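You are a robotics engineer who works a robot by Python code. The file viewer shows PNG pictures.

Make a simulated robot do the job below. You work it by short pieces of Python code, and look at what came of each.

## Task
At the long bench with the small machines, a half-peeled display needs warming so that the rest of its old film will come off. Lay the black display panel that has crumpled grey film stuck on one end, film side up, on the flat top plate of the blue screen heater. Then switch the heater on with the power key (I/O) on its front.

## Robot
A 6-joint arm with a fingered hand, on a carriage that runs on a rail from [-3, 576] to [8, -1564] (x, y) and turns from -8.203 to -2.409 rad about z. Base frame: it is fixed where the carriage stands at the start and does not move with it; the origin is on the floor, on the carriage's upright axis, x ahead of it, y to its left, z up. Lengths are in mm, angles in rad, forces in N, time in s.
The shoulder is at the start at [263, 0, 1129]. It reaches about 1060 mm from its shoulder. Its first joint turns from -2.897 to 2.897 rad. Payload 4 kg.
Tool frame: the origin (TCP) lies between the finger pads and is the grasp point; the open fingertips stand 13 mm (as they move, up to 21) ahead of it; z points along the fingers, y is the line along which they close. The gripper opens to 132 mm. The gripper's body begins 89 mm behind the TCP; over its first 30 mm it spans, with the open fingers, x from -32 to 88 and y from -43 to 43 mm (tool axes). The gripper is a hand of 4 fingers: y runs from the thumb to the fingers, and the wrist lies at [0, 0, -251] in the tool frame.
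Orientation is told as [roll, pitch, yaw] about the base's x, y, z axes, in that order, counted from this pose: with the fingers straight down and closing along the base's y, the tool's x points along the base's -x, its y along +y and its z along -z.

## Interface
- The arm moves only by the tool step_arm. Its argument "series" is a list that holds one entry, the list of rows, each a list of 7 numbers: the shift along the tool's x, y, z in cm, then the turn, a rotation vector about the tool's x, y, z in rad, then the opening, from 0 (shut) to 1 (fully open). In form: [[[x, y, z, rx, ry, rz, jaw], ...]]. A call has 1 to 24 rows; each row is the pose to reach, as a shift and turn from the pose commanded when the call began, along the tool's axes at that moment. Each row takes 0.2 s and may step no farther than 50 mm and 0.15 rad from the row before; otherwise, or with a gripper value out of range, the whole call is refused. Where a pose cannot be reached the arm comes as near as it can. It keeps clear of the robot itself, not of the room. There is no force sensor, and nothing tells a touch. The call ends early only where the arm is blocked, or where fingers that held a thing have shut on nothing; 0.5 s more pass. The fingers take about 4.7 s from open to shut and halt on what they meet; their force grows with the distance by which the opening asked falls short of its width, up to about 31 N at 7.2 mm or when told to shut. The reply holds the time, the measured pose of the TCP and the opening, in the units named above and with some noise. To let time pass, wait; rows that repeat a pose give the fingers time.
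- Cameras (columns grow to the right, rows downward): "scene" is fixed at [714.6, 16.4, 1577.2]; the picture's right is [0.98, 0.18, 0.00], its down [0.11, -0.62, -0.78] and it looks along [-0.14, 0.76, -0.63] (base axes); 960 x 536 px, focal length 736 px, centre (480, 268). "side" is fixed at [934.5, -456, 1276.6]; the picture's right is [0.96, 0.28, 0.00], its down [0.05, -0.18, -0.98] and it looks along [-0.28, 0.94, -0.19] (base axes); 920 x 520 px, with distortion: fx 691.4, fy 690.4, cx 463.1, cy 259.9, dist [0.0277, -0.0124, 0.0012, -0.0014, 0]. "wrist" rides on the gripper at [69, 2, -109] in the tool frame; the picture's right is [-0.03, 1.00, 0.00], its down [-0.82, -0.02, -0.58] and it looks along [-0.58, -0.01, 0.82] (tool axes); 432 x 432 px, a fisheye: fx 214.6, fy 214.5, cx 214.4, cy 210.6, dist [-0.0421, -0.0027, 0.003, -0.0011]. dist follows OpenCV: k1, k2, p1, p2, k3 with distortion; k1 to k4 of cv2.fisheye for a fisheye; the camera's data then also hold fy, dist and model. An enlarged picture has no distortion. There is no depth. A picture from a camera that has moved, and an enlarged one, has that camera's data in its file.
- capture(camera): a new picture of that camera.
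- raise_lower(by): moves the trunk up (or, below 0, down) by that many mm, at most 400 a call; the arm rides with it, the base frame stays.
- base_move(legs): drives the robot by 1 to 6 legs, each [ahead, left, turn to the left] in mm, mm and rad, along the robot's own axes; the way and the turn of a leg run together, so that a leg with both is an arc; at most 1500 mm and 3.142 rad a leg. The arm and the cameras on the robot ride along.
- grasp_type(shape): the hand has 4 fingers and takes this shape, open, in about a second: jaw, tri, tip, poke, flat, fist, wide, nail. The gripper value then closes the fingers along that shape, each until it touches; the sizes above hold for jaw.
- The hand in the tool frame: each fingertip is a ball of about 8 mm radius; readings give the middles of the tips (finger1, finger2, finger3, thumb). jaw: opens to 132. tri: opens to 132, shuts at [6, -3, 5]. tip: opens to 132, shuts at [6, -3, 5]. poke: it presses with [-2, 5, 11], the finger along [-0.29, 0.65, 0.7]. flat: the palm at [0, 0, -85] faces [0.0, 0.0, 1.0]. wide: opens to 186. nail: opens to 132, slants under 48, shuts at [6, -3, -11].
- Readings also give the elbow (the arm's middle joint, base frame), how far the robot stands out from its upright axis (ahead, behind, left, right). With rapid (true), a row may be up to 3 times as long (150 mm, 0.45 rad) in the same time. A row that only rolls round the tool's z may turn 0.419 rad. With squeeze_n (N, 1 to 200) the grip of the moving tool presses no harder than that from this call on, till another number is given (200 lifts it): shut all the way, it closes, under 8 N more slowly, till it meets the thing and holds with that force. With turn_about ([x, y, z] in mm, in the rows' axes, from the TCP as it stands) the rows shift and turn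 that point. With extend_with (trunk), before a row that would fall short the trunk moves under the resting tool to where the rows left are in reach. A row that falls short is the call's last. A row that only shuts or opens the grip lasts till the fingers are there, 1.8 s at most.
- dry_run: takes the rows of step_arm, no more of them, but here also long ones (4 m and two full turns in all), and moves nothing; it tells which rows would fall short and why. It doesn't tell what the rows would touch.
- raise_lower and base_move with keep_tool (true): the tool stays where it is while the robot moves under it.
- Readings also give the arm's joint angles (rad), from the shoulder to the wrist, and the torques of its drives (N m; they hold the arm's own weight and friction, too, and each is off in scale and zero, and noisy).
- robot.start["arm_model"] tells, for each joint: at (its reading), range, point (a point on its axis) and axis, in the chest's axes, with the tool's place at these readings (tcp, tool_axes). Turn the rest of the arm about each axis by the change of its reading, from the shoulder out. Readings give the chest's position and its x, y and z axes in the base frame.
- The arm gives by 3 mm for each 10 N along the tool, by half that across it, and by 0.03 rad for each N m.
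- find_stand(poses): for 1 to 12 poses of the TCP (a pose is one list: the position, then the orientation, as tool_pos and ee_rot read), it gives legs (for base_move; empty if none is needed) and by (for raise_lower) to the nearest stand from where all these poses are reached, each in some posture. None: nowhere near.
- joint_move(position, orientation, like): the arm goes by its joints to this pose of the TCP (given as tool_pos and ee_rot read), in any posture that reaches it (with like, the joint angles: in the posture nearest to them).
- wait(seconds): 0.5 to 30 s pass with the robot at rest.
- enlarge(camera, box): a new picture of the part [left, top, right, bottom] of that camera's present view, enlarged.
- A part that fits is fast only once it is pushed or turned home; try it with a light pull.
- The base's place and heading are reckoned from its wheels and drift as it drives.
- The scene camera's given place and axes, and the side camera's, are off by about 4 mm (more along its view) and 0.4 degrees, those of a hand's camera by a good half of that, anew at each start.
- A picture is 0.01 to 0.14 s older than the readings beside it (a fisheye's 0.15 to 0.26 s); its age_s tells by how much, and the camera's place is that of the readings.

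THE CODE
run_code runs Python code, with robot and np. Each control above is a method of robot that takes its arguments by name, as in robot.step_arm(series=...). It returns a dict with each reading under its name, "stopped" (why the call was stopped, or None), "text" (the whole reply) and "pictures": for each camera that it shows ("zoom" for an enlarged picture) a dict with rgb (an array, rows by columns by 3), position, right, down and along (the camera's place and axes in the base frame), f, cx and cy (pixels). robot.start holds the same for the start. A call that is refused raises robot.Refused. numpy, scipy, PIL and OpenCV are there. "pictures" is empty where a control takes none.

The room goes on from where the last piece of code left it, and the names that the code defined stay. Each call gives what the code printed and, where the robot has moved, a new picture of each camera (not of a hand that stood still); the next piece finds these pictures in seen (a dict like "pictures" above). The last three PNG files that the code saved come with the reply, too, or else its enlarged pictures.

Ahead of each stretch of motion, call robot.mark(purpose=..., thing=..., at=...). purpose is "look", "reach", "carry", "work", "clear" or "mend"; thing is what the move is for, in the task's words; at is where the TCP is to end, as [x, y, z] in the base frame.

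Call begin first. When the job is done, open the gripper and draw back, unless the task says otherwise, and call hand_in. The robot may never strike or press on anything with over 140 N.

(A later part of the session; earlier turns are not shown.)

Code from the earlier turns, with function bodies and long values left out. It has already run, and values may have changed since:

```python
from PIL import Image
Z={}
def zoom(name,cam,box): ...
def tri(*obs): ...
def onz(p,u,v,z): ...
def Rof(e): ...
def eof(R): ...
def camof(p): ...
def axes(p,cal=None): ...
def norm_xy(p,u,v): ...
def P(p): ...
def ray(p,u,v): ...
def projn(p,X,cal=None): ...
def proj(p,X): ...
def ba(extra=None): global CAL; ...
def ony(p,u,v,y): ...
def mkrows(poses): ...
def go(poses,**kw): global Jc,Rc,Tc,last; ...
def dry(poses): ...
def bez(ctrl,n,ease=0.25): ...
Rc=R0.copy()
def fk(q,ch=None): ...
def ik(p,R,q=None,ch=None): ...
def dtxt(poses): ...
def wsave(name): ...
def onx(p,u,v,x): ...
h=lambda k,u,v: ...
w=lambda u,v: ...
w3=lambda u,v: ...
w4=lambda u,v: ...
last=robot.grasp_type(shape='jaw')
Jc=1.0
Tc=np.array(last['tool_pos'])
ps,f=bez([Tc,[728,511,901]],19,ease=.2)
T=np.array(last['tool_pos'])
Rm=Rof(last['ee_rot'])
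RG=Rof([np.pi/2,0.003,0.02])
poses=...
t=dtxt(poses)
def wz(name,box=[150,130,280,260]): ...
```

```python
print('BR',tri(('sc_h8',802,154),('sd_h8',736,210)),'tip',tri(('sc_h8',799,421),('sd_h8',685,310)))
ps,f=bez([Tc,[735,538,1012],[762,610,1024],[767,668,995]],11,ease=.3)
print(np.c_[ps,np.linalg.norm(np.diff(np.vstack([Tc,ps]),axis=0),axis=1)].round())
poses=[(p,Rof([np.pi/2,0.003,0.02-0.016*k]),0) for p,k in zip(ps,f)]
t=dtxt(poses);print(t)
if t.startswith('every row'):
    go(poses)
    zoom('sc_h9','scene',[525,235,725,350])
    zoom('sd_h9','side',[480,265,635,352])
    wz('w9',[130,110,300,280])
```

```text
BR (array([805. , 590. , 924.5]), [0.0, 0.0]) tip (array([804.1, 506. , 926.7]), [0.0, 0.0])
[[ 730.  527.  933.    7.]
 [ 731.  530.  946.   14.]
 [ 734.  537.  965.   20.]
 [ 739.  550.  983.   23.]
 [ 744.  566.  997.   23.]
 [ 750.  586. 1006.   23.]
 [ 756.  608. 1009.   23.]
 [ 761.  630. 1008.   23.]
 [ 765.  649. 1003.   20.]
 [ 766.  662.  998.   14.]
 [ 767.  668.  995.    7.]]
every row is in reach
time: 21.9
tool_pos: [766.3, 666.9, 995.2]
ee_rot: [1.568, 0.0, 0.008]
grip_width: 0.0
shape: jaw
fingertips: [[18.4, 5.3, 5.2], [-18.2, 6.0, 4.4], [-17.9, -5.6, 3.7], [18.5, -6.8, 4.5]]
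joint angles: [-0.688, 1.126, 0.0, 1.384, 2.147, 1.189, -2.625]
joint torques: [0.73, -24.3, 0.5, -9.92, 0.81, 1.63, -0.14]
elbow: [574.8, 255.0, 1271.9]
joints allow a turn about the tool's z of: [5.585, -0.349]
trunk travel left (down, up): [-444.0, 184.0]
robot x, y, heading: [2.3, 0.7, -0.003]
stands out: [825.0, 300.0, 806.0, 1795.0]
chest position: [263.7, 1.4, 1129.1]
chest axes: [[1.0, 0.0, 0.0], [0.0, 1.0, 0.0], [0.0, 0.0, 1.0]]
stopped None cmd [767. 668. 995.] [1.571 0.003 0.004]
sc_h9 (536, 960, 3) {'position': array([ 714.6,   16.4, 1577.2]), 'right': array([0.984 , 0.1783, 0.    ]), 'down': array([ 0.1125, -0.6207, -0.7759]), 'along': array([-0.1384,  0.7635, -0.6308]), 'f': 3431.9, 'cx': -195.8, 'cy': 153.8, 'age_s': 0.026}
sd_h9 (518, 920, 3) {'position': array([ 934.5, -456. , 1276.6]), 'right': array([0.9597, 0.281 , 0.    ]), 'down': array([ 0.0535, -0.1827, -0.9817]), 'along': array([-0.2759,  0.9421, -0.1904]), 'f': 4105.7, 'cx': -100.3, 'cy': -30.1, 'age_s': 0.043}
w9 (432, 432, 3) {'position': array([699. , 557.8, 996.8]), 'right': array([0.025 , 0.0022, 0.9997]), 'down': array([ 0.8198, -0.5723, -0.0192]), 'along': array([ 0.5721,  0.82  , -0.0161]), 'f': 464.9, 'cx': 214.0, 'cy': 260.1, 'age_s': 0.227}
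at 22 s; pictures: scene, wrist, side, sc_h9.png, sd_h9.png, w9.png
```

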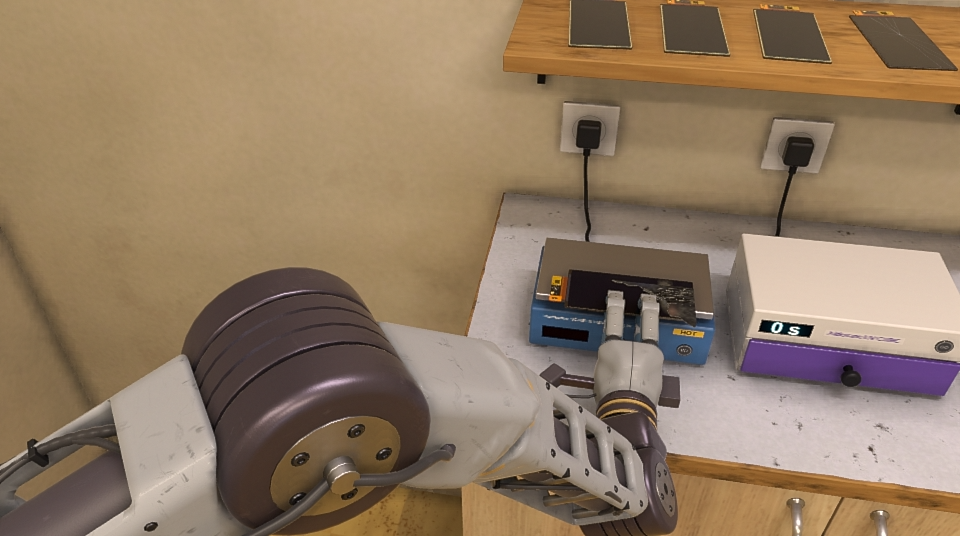

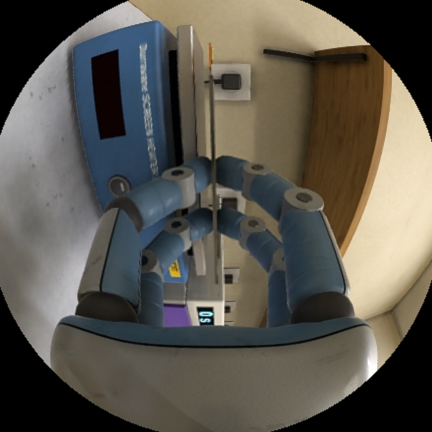

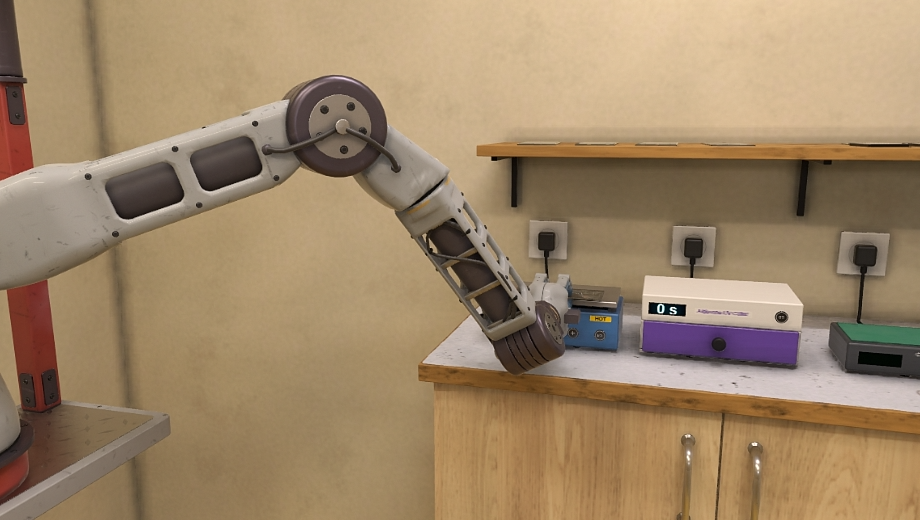

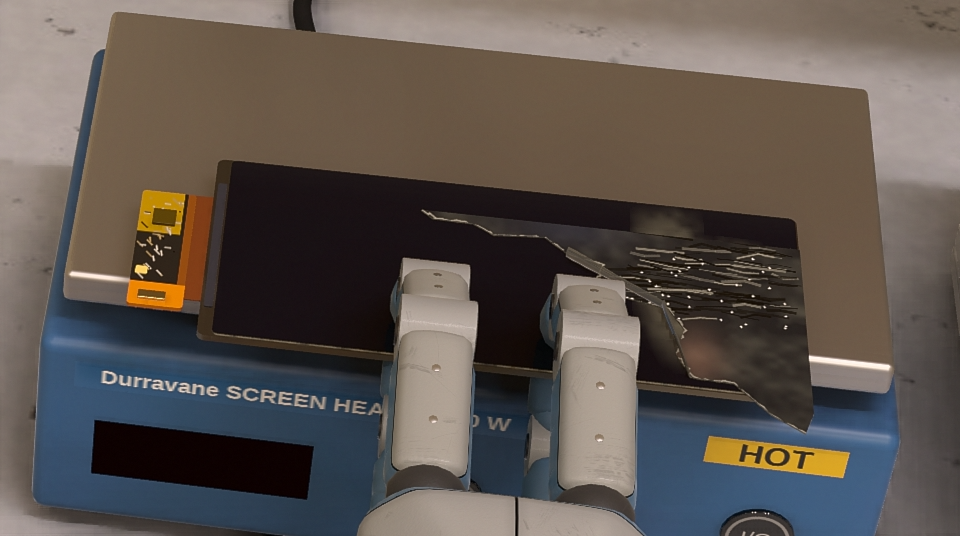

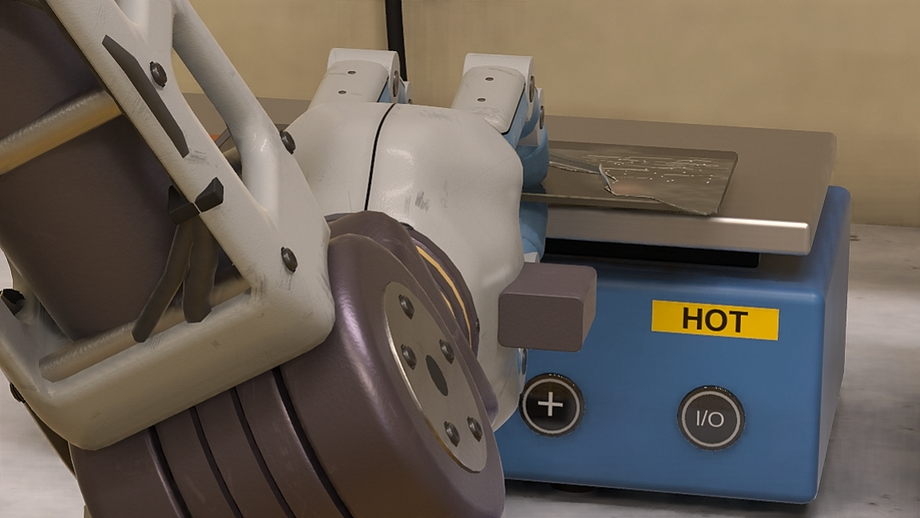

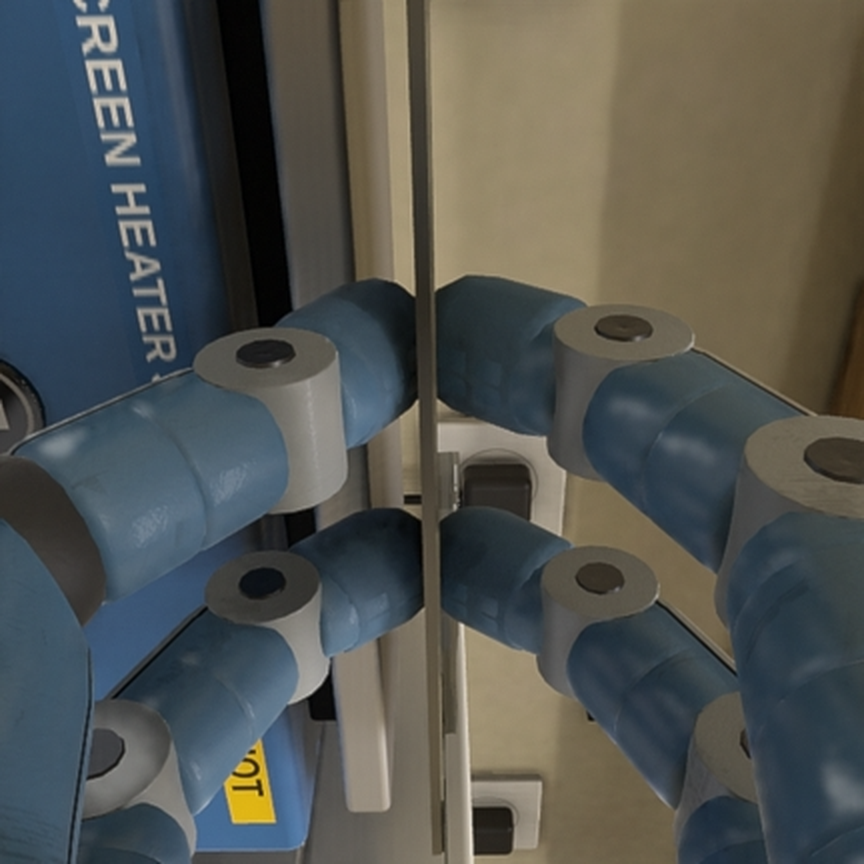

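```python
print('BR',tri(('sc_h9',796,219),('sd_h9',739,152)),'tip',tri(('sc_h9',806,432),('sd_h9',706,215)))
print('FL',onz('sc_h9',196,335,995.5),'BL',onz('sc_h9',219,160,993.5),'front',onz('sc_h9',500,365,995.5))
print('plate edge',onz('sc_h9',100,273,984.5),onz('sc_h9',850,358,984.5),'low',onz('sc_h9',100,303,975.5),onz('sc_h9',850,389,975.5))
print('wrist: plate top edge',ony('w9',345/2,100/2,688.5),'bottom',ony('w9',268/2,100/2,688.5),'body top',ony('w9',227/2,100/2,684),'panel bottom',ony('w9',410/2,100/2,660),'top',ony('w9',431/2,100/2,660))
```

```text
BR (array([843.6, 732.4, 993.7]), [0.0, 0.0]) tip (array([842.1, 649.2, 995.3]), [0.3, 0.3])
FL [693.7 658.1 995.5] BL [693.2 730.5 993.5] front [768.8 660.3 995.5]
plate edge [666.4 689.8 984.5] [856.9 690.6 984.5] low [667.1 688.2 975.5] [858.5 689.  975.5]
wrist: plate top edge [721.9 688.5 985.6] bottom [721.6 688.5 975.4] body top [720.7 684.  970.9] panel bottom [716.8 660.  994.8] top [716.8 660.  997. ]
at 22 s; pictures: none, as the robot has not moved
```

```python
RP=Rc.copy()
go([(np.array([767,y,z]),RP,0) for y,z in ((670,991.5),(671,988),(671,986.4))])
robot.mark(purpose='clear',thing='black display panel with crumpled grey film',at=[767,645,988])
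go([(Tc.copy(),RP,0.065)])
zoom('sc_h10','scene',[525,235,725,350])
zoom('sd_h10','side',[480,265,635,352])
wz('w10',[130,110,300,280])
```

```text
time: 22.9
tool_pos: [766.9, 670.9, 987.4]
ee_rot: [1.57, 0.0, 0.008]
grip_width: 0.0
shape: jaw
fingertips: [[18.4, 5.3, 5.2], [-18.2, 6.0, 4.4], [-17.9, -5.6, 3.7], [18.0, -6.5, 4.0]]
joint angles: [-0.691, 1.143, 0.0, 1.37, 2.154, 1.19, -2.63]
joint torques: [1.28, -23.76, 0.06, -9.35, 0.54, 0.92, 0.11]
elbow: [574.4, 257.2, 1267.3]
joints allow a turn about the tool's z of: [5.585, -0.349]
trunk travel left (down, up): [-444.0, 184.0]
robot x, y, heading: [2.3, 0.7, -0.003]
stands out: [825.0, 300.0, 806.0, 1795.0]
chest position: [263.6, 1.4, 1129.1]
chest axes: [[1.0, 0.0, 0.0001], [0.0, 1.0, 0.0], [-0.0001, 0.0, 1.0]]
stopped None cmd [767.  671.  986.4] [1.571 0.003 0.004]
time: 24.4
tool_pos: [766.9, 671.6, 985.8]
ee_rot: [1.568, 0.0, 0.007]
grip_width: 9.2
shape: jaw
fingertips: [[17.1, 11.5, 4.6], [-17.6, 11.4, 5.6], [-17.8, -10.6, 5.3], [17.8, -12.0, 5.0]]
joint angles: [-0.691, 1.145, 0.0, 1.37, 2.152, 1.189, -2.63]
joint torques: [-0.41, -24.3, 0.5, -11.81, 0.57, 1.52, -0.03]
elbow: [574.4, 257.2, 1267.3]
joints allow a turn about the tool's z of: [5.585, -0.349]
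trunk travel left (down, up): [-444.0, 184.0]
robot x, y, heading: [2.3, 0.7, -0.003]
stands out: [825.0, 300.0, 806.0, 1795.0]
chest position: [263.7, 1.4, 1129.1]
chest axes: [[1.0, 0.0, 0.0], [0.0, 1.0, 0.0], [0.0, 0.0, 1.0]]
stopped None cmd [767.  671.  986.4] [1.571 0.003 0.004]
sc_h10 (536, 960, 3) {'position': array([ 714.6,   16.4, 1577.2]), 'right': array([0.984 , 0.1783, 0.    ]), 'down': array([ 0.1125, -0.6207, -0.7759]), 'along': array([-0.1384,  0.7635, -0.6308]), 'f': 3431.9, 'cx': -195.8, 'cy': 153.8, 'age_s': 0.046}
sd_h10 (518, 920, 3) {'position': array([ 934.5, -456. , 1276.6]), 'right': array([0.9597, 0.281 , 0.    ]), 'down': array([ 0.0535, -0.1827, -0.9817]), 'along': array([-0.2759,  0.9421, -0.1904]), 'f': 4105.7, 'cx': -100.3, 'cy': -30.1, 'age_s': 0.029}
w10 (432, 432, 3) {'position': array([698.8, 560.9, 988. ]), 'right': array([0.0221, 0.0024, 0.9997]), 'down': array([ 0.8206, -0.5712, -0.0167]), 'along': array([ 0.571 ,  0.8208, -0.0146]), 'f': 464.9, 'cx': 214.0, 'cy': 260.1, 'age_s': 0.214}
at 24 s; pictures: scene, wrist, side, sc_h10.png, sd_h10.png, w10.png
```

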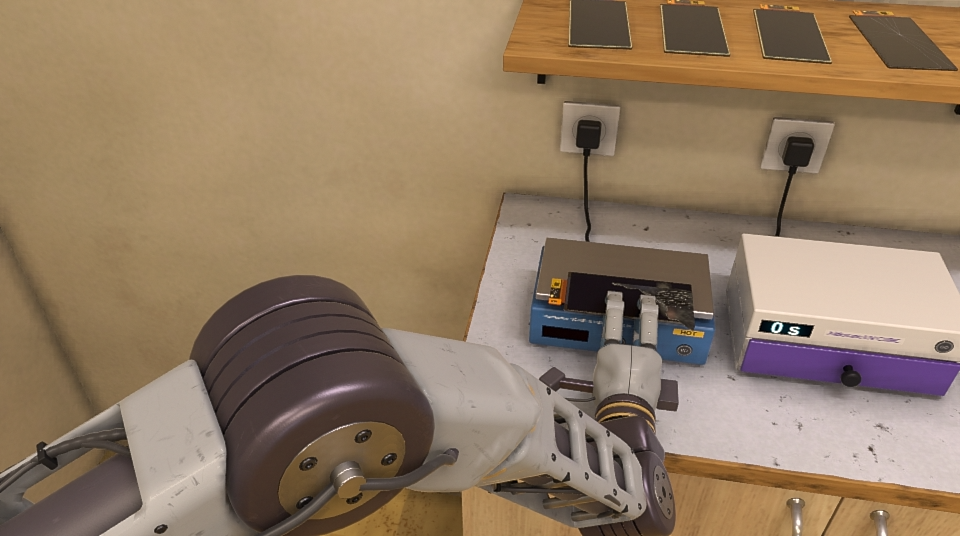

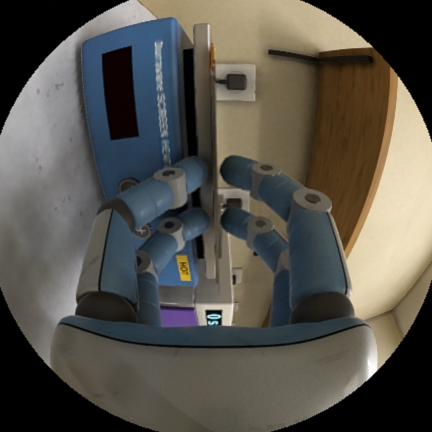

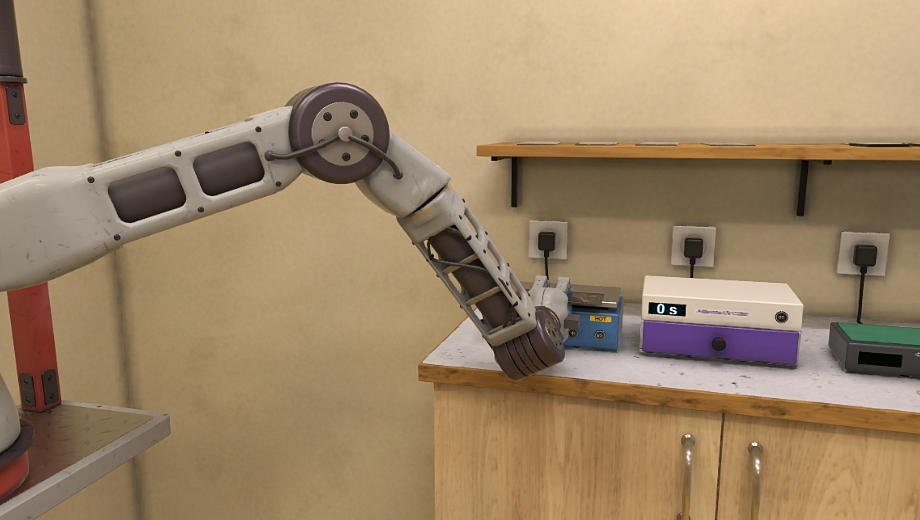

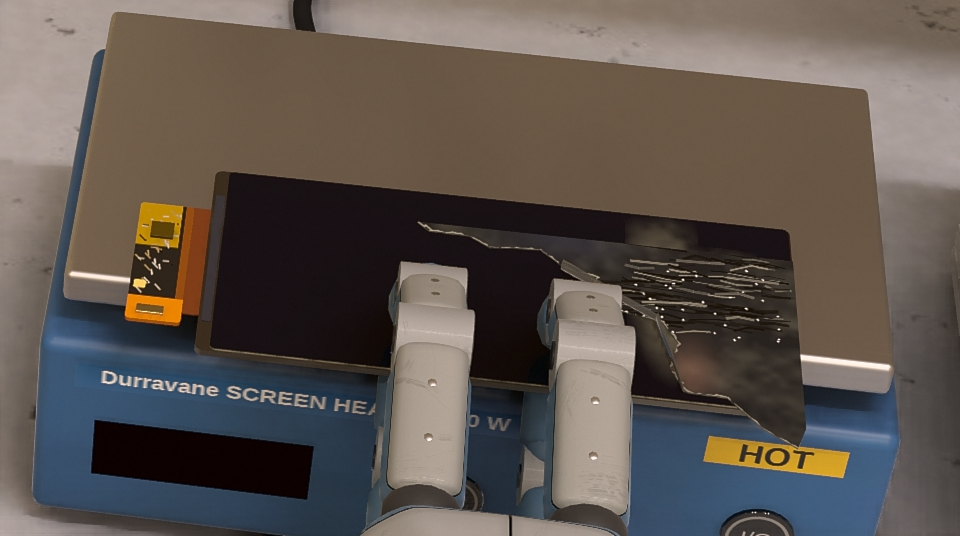

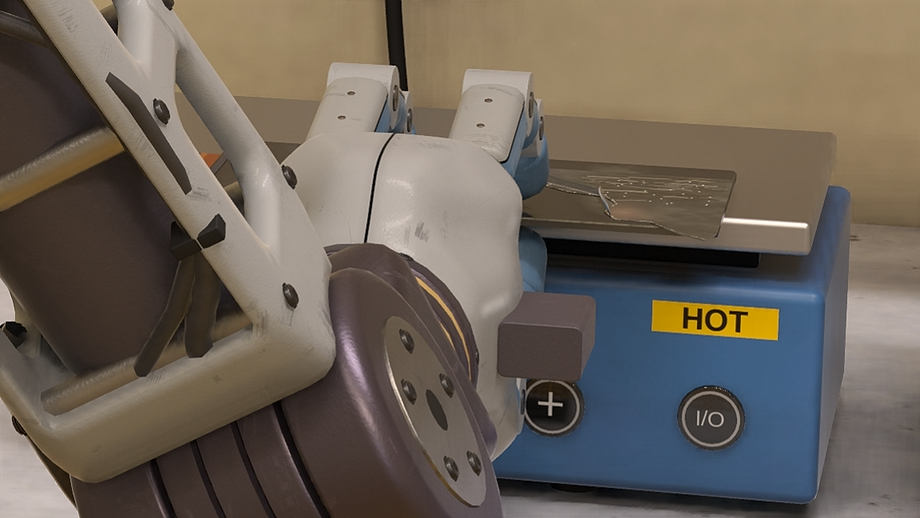

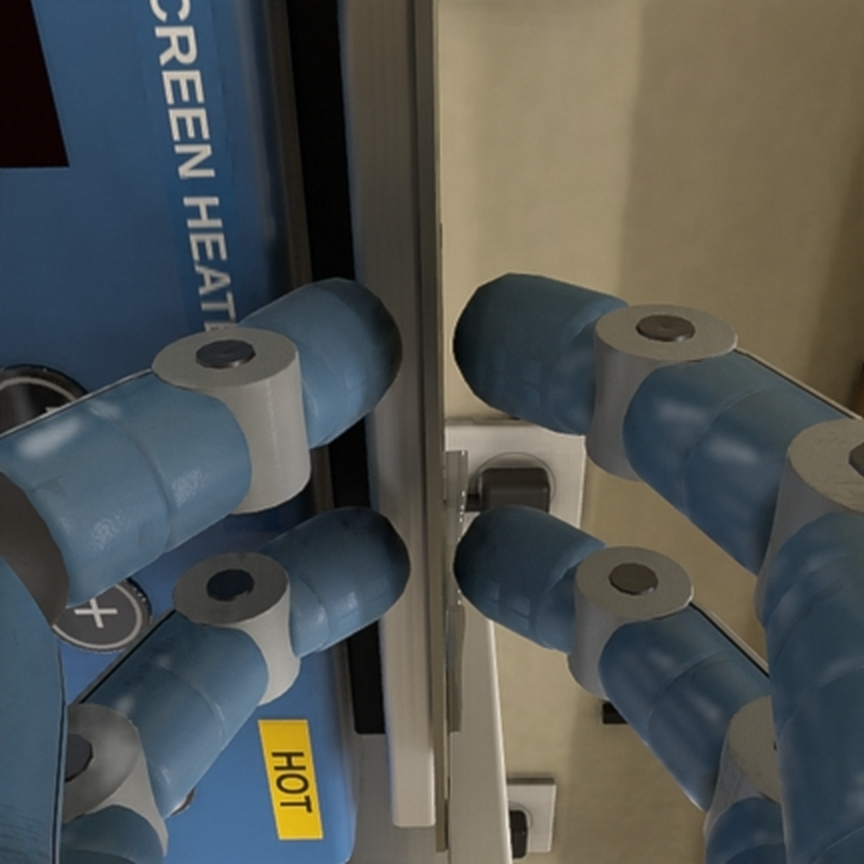

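```python
print('FL',onz('sc_h10',194,349,986.5),'BL',onz('sc_h10',216,171,986.5),'BR',onz('sc_h10',789,230,986.7))
T=np.array(last['tool_pos']);Rm=Rof(last['ee_rot'])
for n,uv,tx in [('pinT',(225,353),27),('pin3',(230,585),-9),('tipT',(348,335),18),('tip3',(362,560),-18),('pin1',(665,327),27)]:
    print(n,(Rm.T@(onx('w10',uv[0]/2,uv[1]/2,T[0]-tx)-T)).round(1))
LT=np.array([0,-12.2,5.])
def low(y,z,beta,x=767):
    R=Rof([np.pi/2-beta,0.003,0.0]);return (np.array([x,y,z])-R@LT,R,Jc)
poses=[low(670,974.2,0),low(659,974.2,0.02),low(650,976,.10),low(647,979.5,.22),low(646,983,.36),low(647,986.5,.50),low(648,989,.63),low(650,990.5,.73),low(651,991,.78)]
for p,R,j in poses: print(p.round(1),(p+R@[0,12.2,5]).round(1))
t=dtxt(poses);print(t)
if t.startswith('every row'):
    robot.mark(purpose='reach',thing='black display panel with crumpled grey film',at=poses[-1][0].round().tolist())
    go(poses)
    zoom('sc_h11','scene',[525,235,725,350])
    zoom('sd_h11','side',[480,265,635,352])
    wz('w11',[130,110,300,280])
```

```text
FL [693.3 662.7 986.5] BL [692.6 734.3 986.5] BR [843.1 736.  986.7]
pinT [ 27.1 -20.7 -18.3]
pin3 [ -8.9 -25.8 -14.1]
tipT [18.  -9.4  6.8]
tip3 [-18.   -9.4   2.9]
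pin1 [ 27.1  28.6 -13.4]
[767.  665.  986.4] [767.1 670.  998.6]
[767.  654.2 986.5] [767.1 659.5 998.6]
[767.  646.2 988.6] [ 767.1  652.4 1000.3]
[767.  644.8 992.5] [ 767.1  652.3 1003.3]
[767.  645.6 996.2] [ 767.1  654.6 1005.8]
[767.  648.5 999.6] [ 767.1  658.7 1007.9]
[ 767.   651.1 1001.8] [ 767.1  662.4 1008.7]
[ 767.   654.4 1002.9] [ 767.1  666.3 1008.7]
[ 767.   656.  1003.2] [ 767.1  668.2 1008.3]
every row is in reach
time: 26.7
tool_pos: [765.3, 656.2, 1003.7]
ee_rot: [0.792, 0.0, -0.001]
grip_width: 9.1
shape: jaw
fingertips: [[17.1, 11.5, 4.6], [-17.0, 12.8, 6.0], [-17.6, -12.2, 5.0], [17.8, -12.0, 5.0]]
joint angles: [-0.759, 0.908, 0.0, 1.26, 1.037, 0.644, -1.571]
joint torques: [-0.53, -23.46, 0.34, -13.6, 0.53, 0.08, -0.01]
elbow: [522.8, 245.7, 1357.4]
joints allow a turn about the tool's z of: [4.538, -1.396]
trunk travel left (down, up): [-444.0, 184.0]
robot x, y, heading: [2.3, 0.7, -0.003]
stands out: [815.0, 300.0, 806.0, 1795.0]
chest position: [263.6, 1.4, 1129.1]
chest axes: [[1.0, 0.0, 0.0], [0.0, 1.0, 0.0], [0.0, 0.0, 1.0]]
stopped None cmd [ 767.   656.  1003.2] [0.791 0.003 0.   ]
sc_h11 (536, 960, 3) {'position': array([ 714.6,   16.4, 1577.2]), 'right': array([0.984 , 0.1783, 0.    ]), 'down': array([ 0.1125, -0.6207, -0.7759]), 'along': array([-0.1384,  0.7635, -0.6308]), 'f': 3431.9, 'cx': -195.8, 'cy': 153.8, 'age_s': 0.032}
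sd_h11 (518, 920, 3) {'position': array([ 934.5, -456. , 1276.6]), 'right': array([0.9597, 0.281 , 0.    ]), 'down': array([ 0.0535, -0.1827, -0.9817]), 'along': array([-0.2759,  0.9421, -0.1904]), 'f': 4105.7, 'cx': -100.3, 'cy': -30.1, 'age_s': 0.015}
w11 (432, 432, 3) {'position': array([ 697.3,  579.3, 1082.3]), 'right': array([0.0245, 0.7011, 0.7127]), 'down': array([ 0.8161, -0.4257,  0.3907]), 'along': array([ 0.5773,  0.572 , -0.5826]), 'f': 464.9, 'cx': 214.0, 'cy': 260.1, 'age_s': 0.199}
at 27 s; pictures: scene, wrist, side, sc_h11.png, sd_h11.png, w11.png
```

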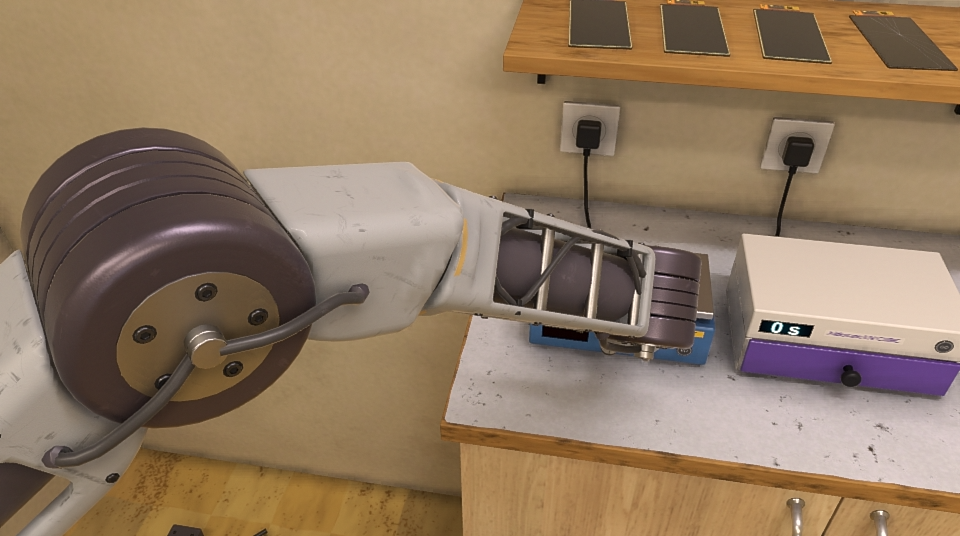

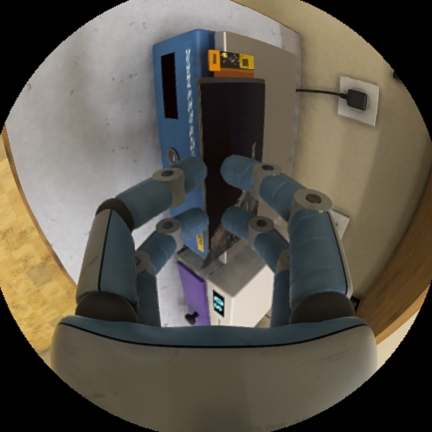

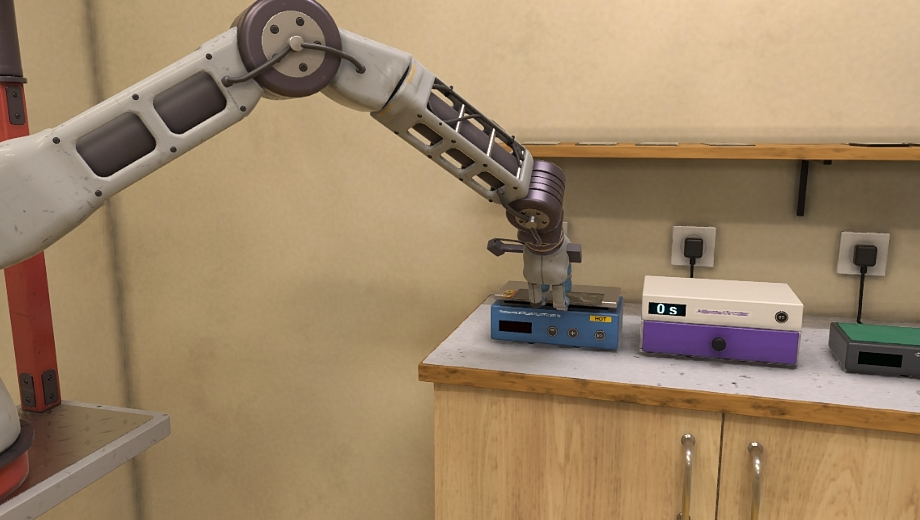

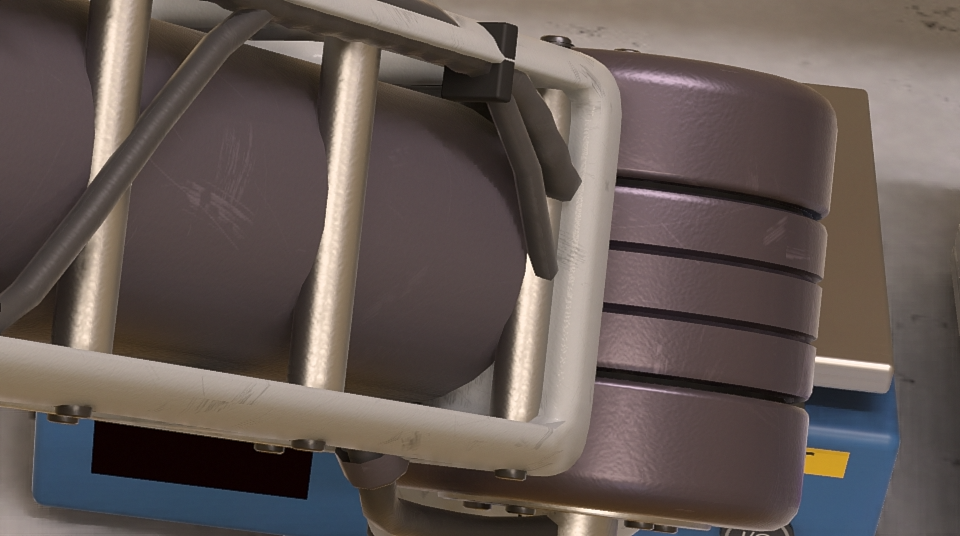

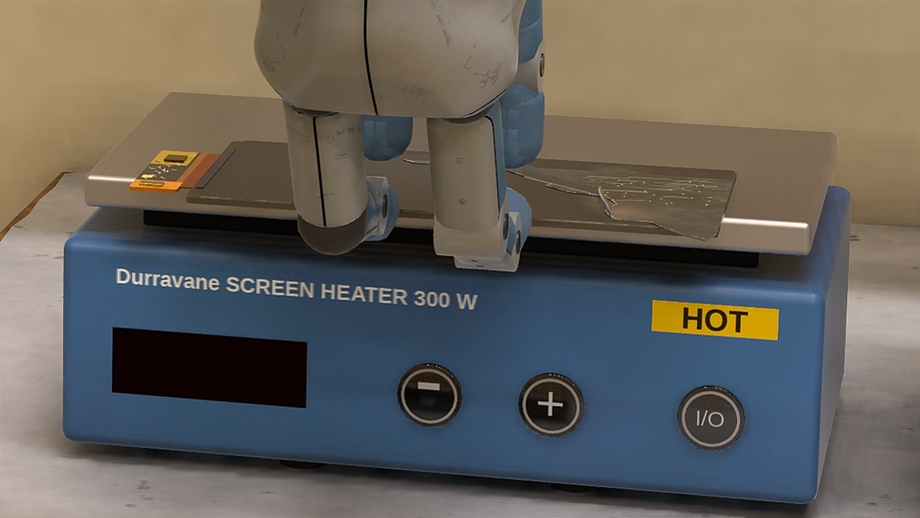

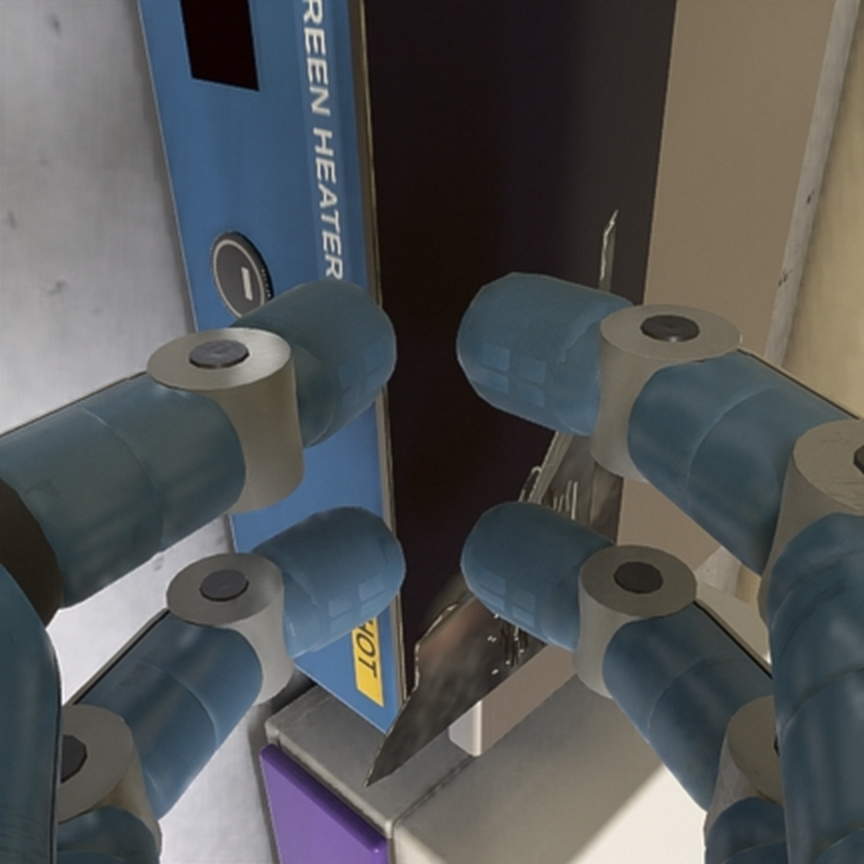

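```python
poses=[low(y,z,.78,768) for y,z in ((655,991),(661,991.2),(668,992),(675,993),(682,993.5),(689,993.4),(696,993.2),(702,993.2),(704.5,993.2))]
t=dtxt(poses);print(t)
if t.startswith('every row'):
    robot.mark(purpose='work',thing='black display panel with crumpled grey film',at=poses[-1][0].round().tolist())
    go(poses)
    zoom('sd_h12','side',[480,265,635,352])
    wz('w12',[130,110,300,280])
    wsave('w12f')
```

```text
every row is in reach
time: 28.9
tool_pos: [766.7, 708.8, 1006.5]
ee_rot: [0.793, 0.001, -0.002]
grip_width: 8.6
shape: jaw
fingertips: [[17.1, 11.5, 4.6], [-17.0, 12.8, 6.0], [-18.0, -10.7, 5.0], [17.8, -12.0, 5.0]]
joint angles: [-0.81, 1.004, 0.0, 1.051, 0.908, 0.67, -1.375]
joint torques: [-0.6, -23.71, 1.43, -13.57, 0.5, 0.02, 0.01]
elbow: [521.8, 274.4, 1321.9]
joints allow a turn about the tool's z of: [4.363, -1.571]
trunk travel left (down, up): [-444.0, 184.0]
robot x, y, heading: [2.3, 0.7, -0.003]
stands out: [824.0, 300.0, 806.0, 1795.0]
chest position: [263.6, 1.3, 1129.1]
chest axes: [[1.0, 0.0, 0.0], [0.0, 1.0, 0.0001], [0.0, -0.0001, 1.0]]
stopped None cmd [ 768.   709.5 1005.4] [0.791 0.003 0.   ]
sd_h12 (518, 920, 3) {'position': array([ 934.5, -456. , 1276.6]), 'right': array([0.9597, 0.281 , 0.    ]), 'down': array([ 0.0535, -0.1827, -0.9817]), 'along': array([-0.2759,  0.9421, -0.1904]), 'f': 4105.7, 'cx': -100.3, 'cy': -30.1, 'age_s': 0.044}
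w12 (432, 432, 3) {'position': array([ 698.1,  631.8, 1084.7]), 'right': array([0.0255, 0.7024, 0.7113]), 'down': array([ 0.8149, -0.4267,  0.3921]), 'along': array([ 0.5789,  0.5696, -0.5833]), 'f': 464.9, 'cx': 214.0, 'cy': 260.1, 'age_s': 0.195}
at 29 s; pictures: scene, wrist, side, sd_h12.png, w12.png, w12f.png
```

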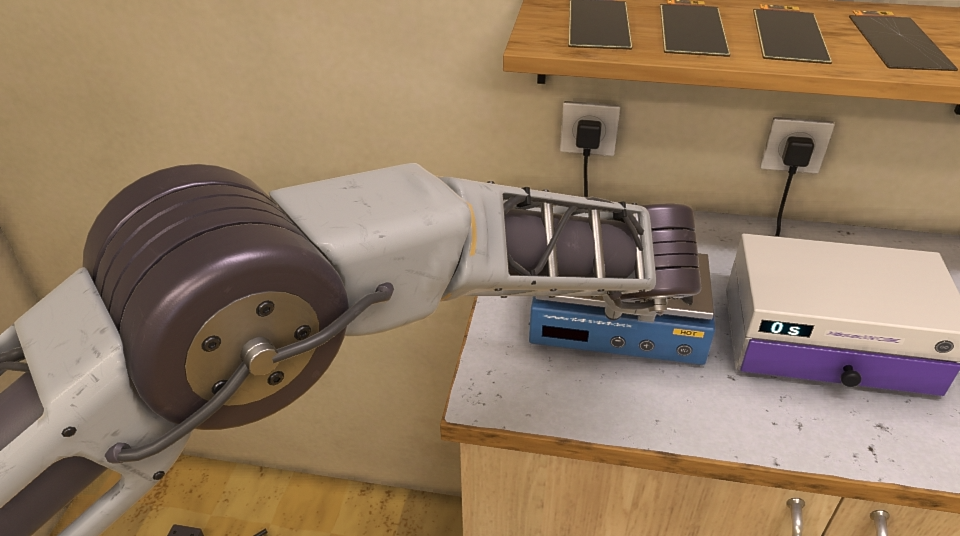

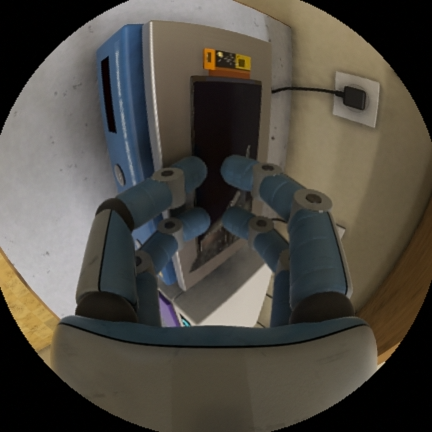

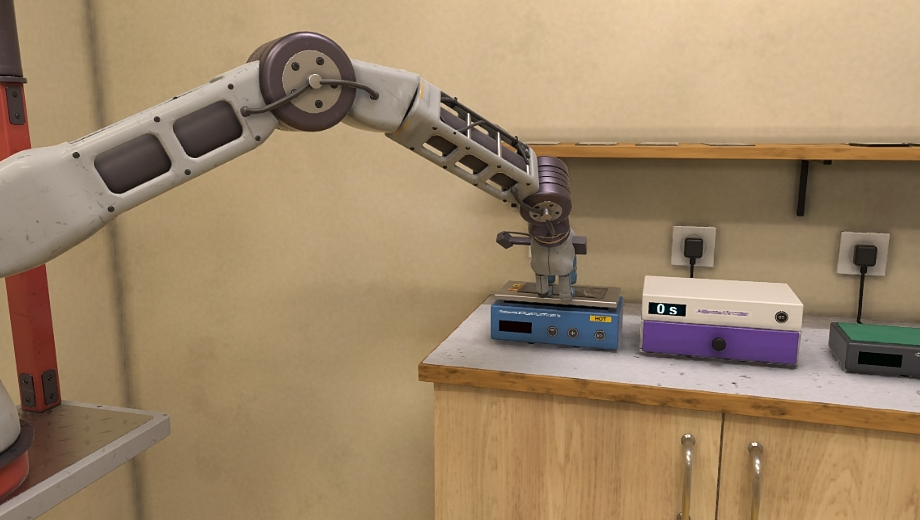

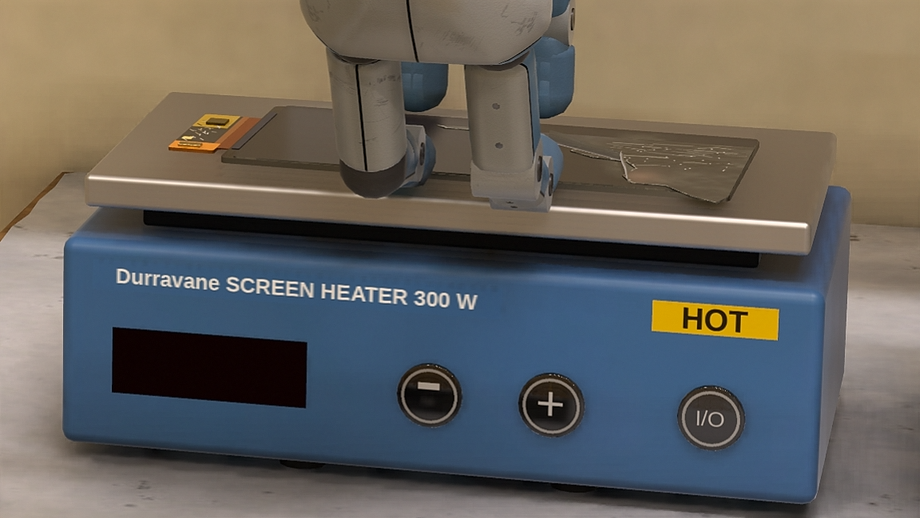

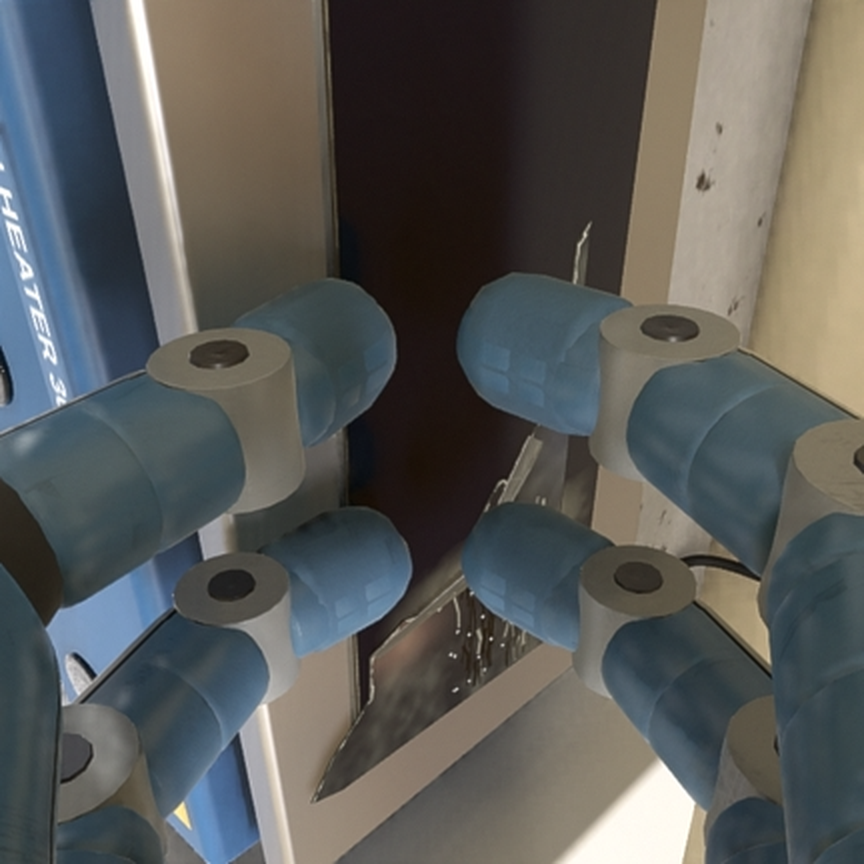

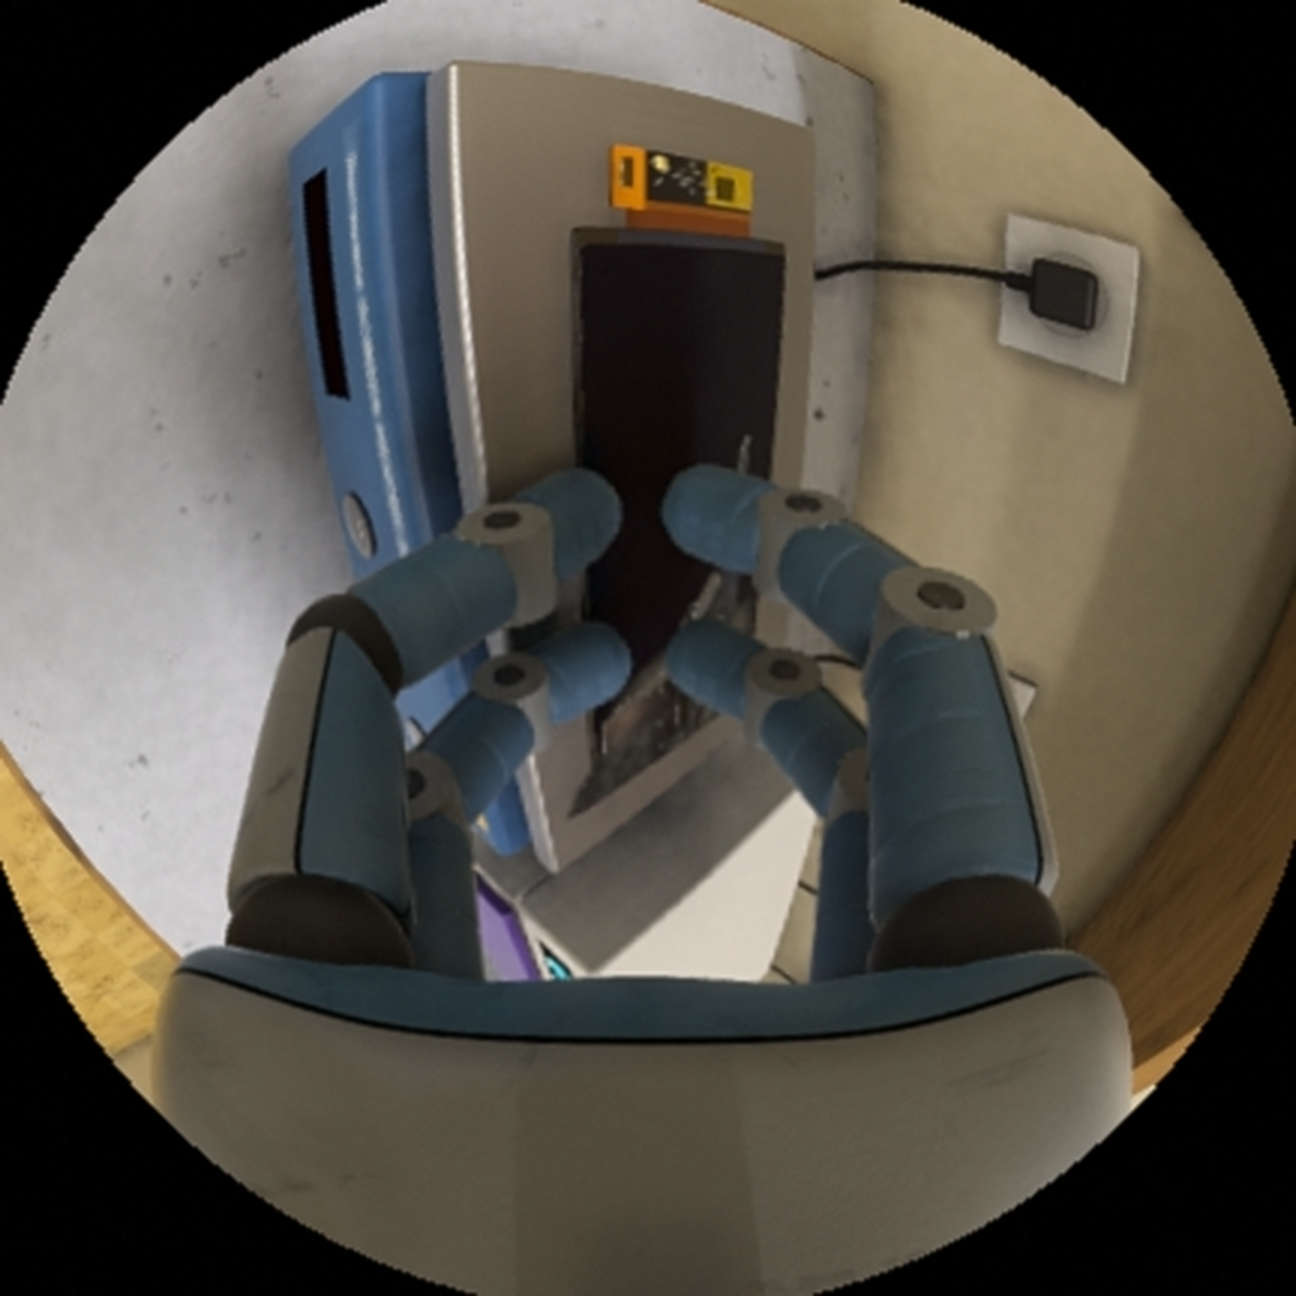

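```python
print('FL',onz('sd_h12',221,154,986.5),'BL',onz('sd_h12',275,106,986.5),'BR',onz('sd_h12',760,140,986.7))
ps,f=bez([Tc,[768,692,1024],[795,638,1015],[825,612,988]],7,ease=.3)
print(ps.round())
poses=[(p,Rc.copy(),Jc) for p in ps]
t=dtxt(poses);print(t)
if t.startswith('every row'):
    robot.mark(purpose='reach',thing='power key (I/O) of the blue screen heater',at=[842,655,935])
    go(poses)
    last=robot.grasp_type(shape='poke');print(last['text'])
    zoom('sd_h13','side',[500,240,720,364])
    wsave('w13')
```

```text
FL [692.4 717.  986.5] BL [695.5 784.4 986.5] BR [846.1 779.  986.7]
[[ 769.  703. 1010.]
 [ 775.  685. 1015.]
 [ 785.  665. 1014.]
 [ 796.  646. 1009.]
 [ 808.  630. 1002.]
 [ 820.  617.  993.]
 [ 825.  612.  988.]]
every row is in reach
time: 30.8
tool_pos: [824.3, 611.5, 988.6]
ee_rot: [0.794, 0.002, 0.002]
grip_width: 8.0
shape: jaw
fingertips: [[17.1, 11.5, 4.6], [-17.0, 12.8, 6.0], [-18.4, -12.1, 5.7], [17.8, -12.0, 5.0]]
joint angles: [-0.654, 0.963, 0.0, 1.187, 1.018, 0.728, -1.62]
joint torques: [0.51, -25.18, -0.22, -13.15, 0.7, 0.13, 0.0]
elbow: [560.0, 226.3, 1338.3]
joints allow a turn about the tool's z of: [4.538, -1.396]
trunk travel left (down, up): [-444.0, 184.0]
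robot x, y, heading: [2.3, 0.7, -0.003]
stands out: [876.0, 300.0, 806.0, 1795.0]
chest position: [263.7, 1.4, 1129.1]
chest axes: [[1.0, 0.0, 0.0], [0.0, 1.0, 0.0], [0.0, 0.0, 1.0]]
stopped None cmd [825. 612. 988.] [0.791 0.003 0.   ]
time: 32.4
tool_pos: [824.0, 611.8, 988.8]
ee_rot: [0.794, 0.0, 0.0]
grip_width: 0.0
shape: poke
fingertips: [[17.9, 10.3, -30.2], [-17.7, 9.1, -32.4], [-17.7, -10.1, -29.8], [2.1, 0.2, 4.8]]
joint angles: [-0.656, 0.963, 0.0, 1.187, 1.016, 0.726, -1.618]
joint torques: [0.82, -24.04, 0.42, -14.87, 0.68, 0.11, 0.11]
elbow: [558.7, 228.1, 1336.3]
trunk travel left (down, up): [-444.0, 184.0]
robot x, y, heading: [2.3, 0.7, -0.003]
stands out: [876.0, 300.0, 806.0, 1795.0]
chest position: [263.7, 1.4, 1129.1]
chest axes: [[1.0, 0.0, 0.0], [0.0, 1.0, 0.0], [0.0, 0.0, 1.0]]
sd_h13 (518, 920, 3) {'position': array([ 934.5, -456. , 1276.6]), 'right': array([0.9597, 0.281 , 0.    ]), 'down': array([ 0.0535, -0.1827, -0.9817]), 'along': array([-0.2759,  0.9421, -0.1904]), 'f': 2881.9, 'cx': -151.4, 'cy': 83.4, 'age_s': 0.015}
at 32 s; pictures: scene, wrist, side, sd_h13.png, w13.png
```

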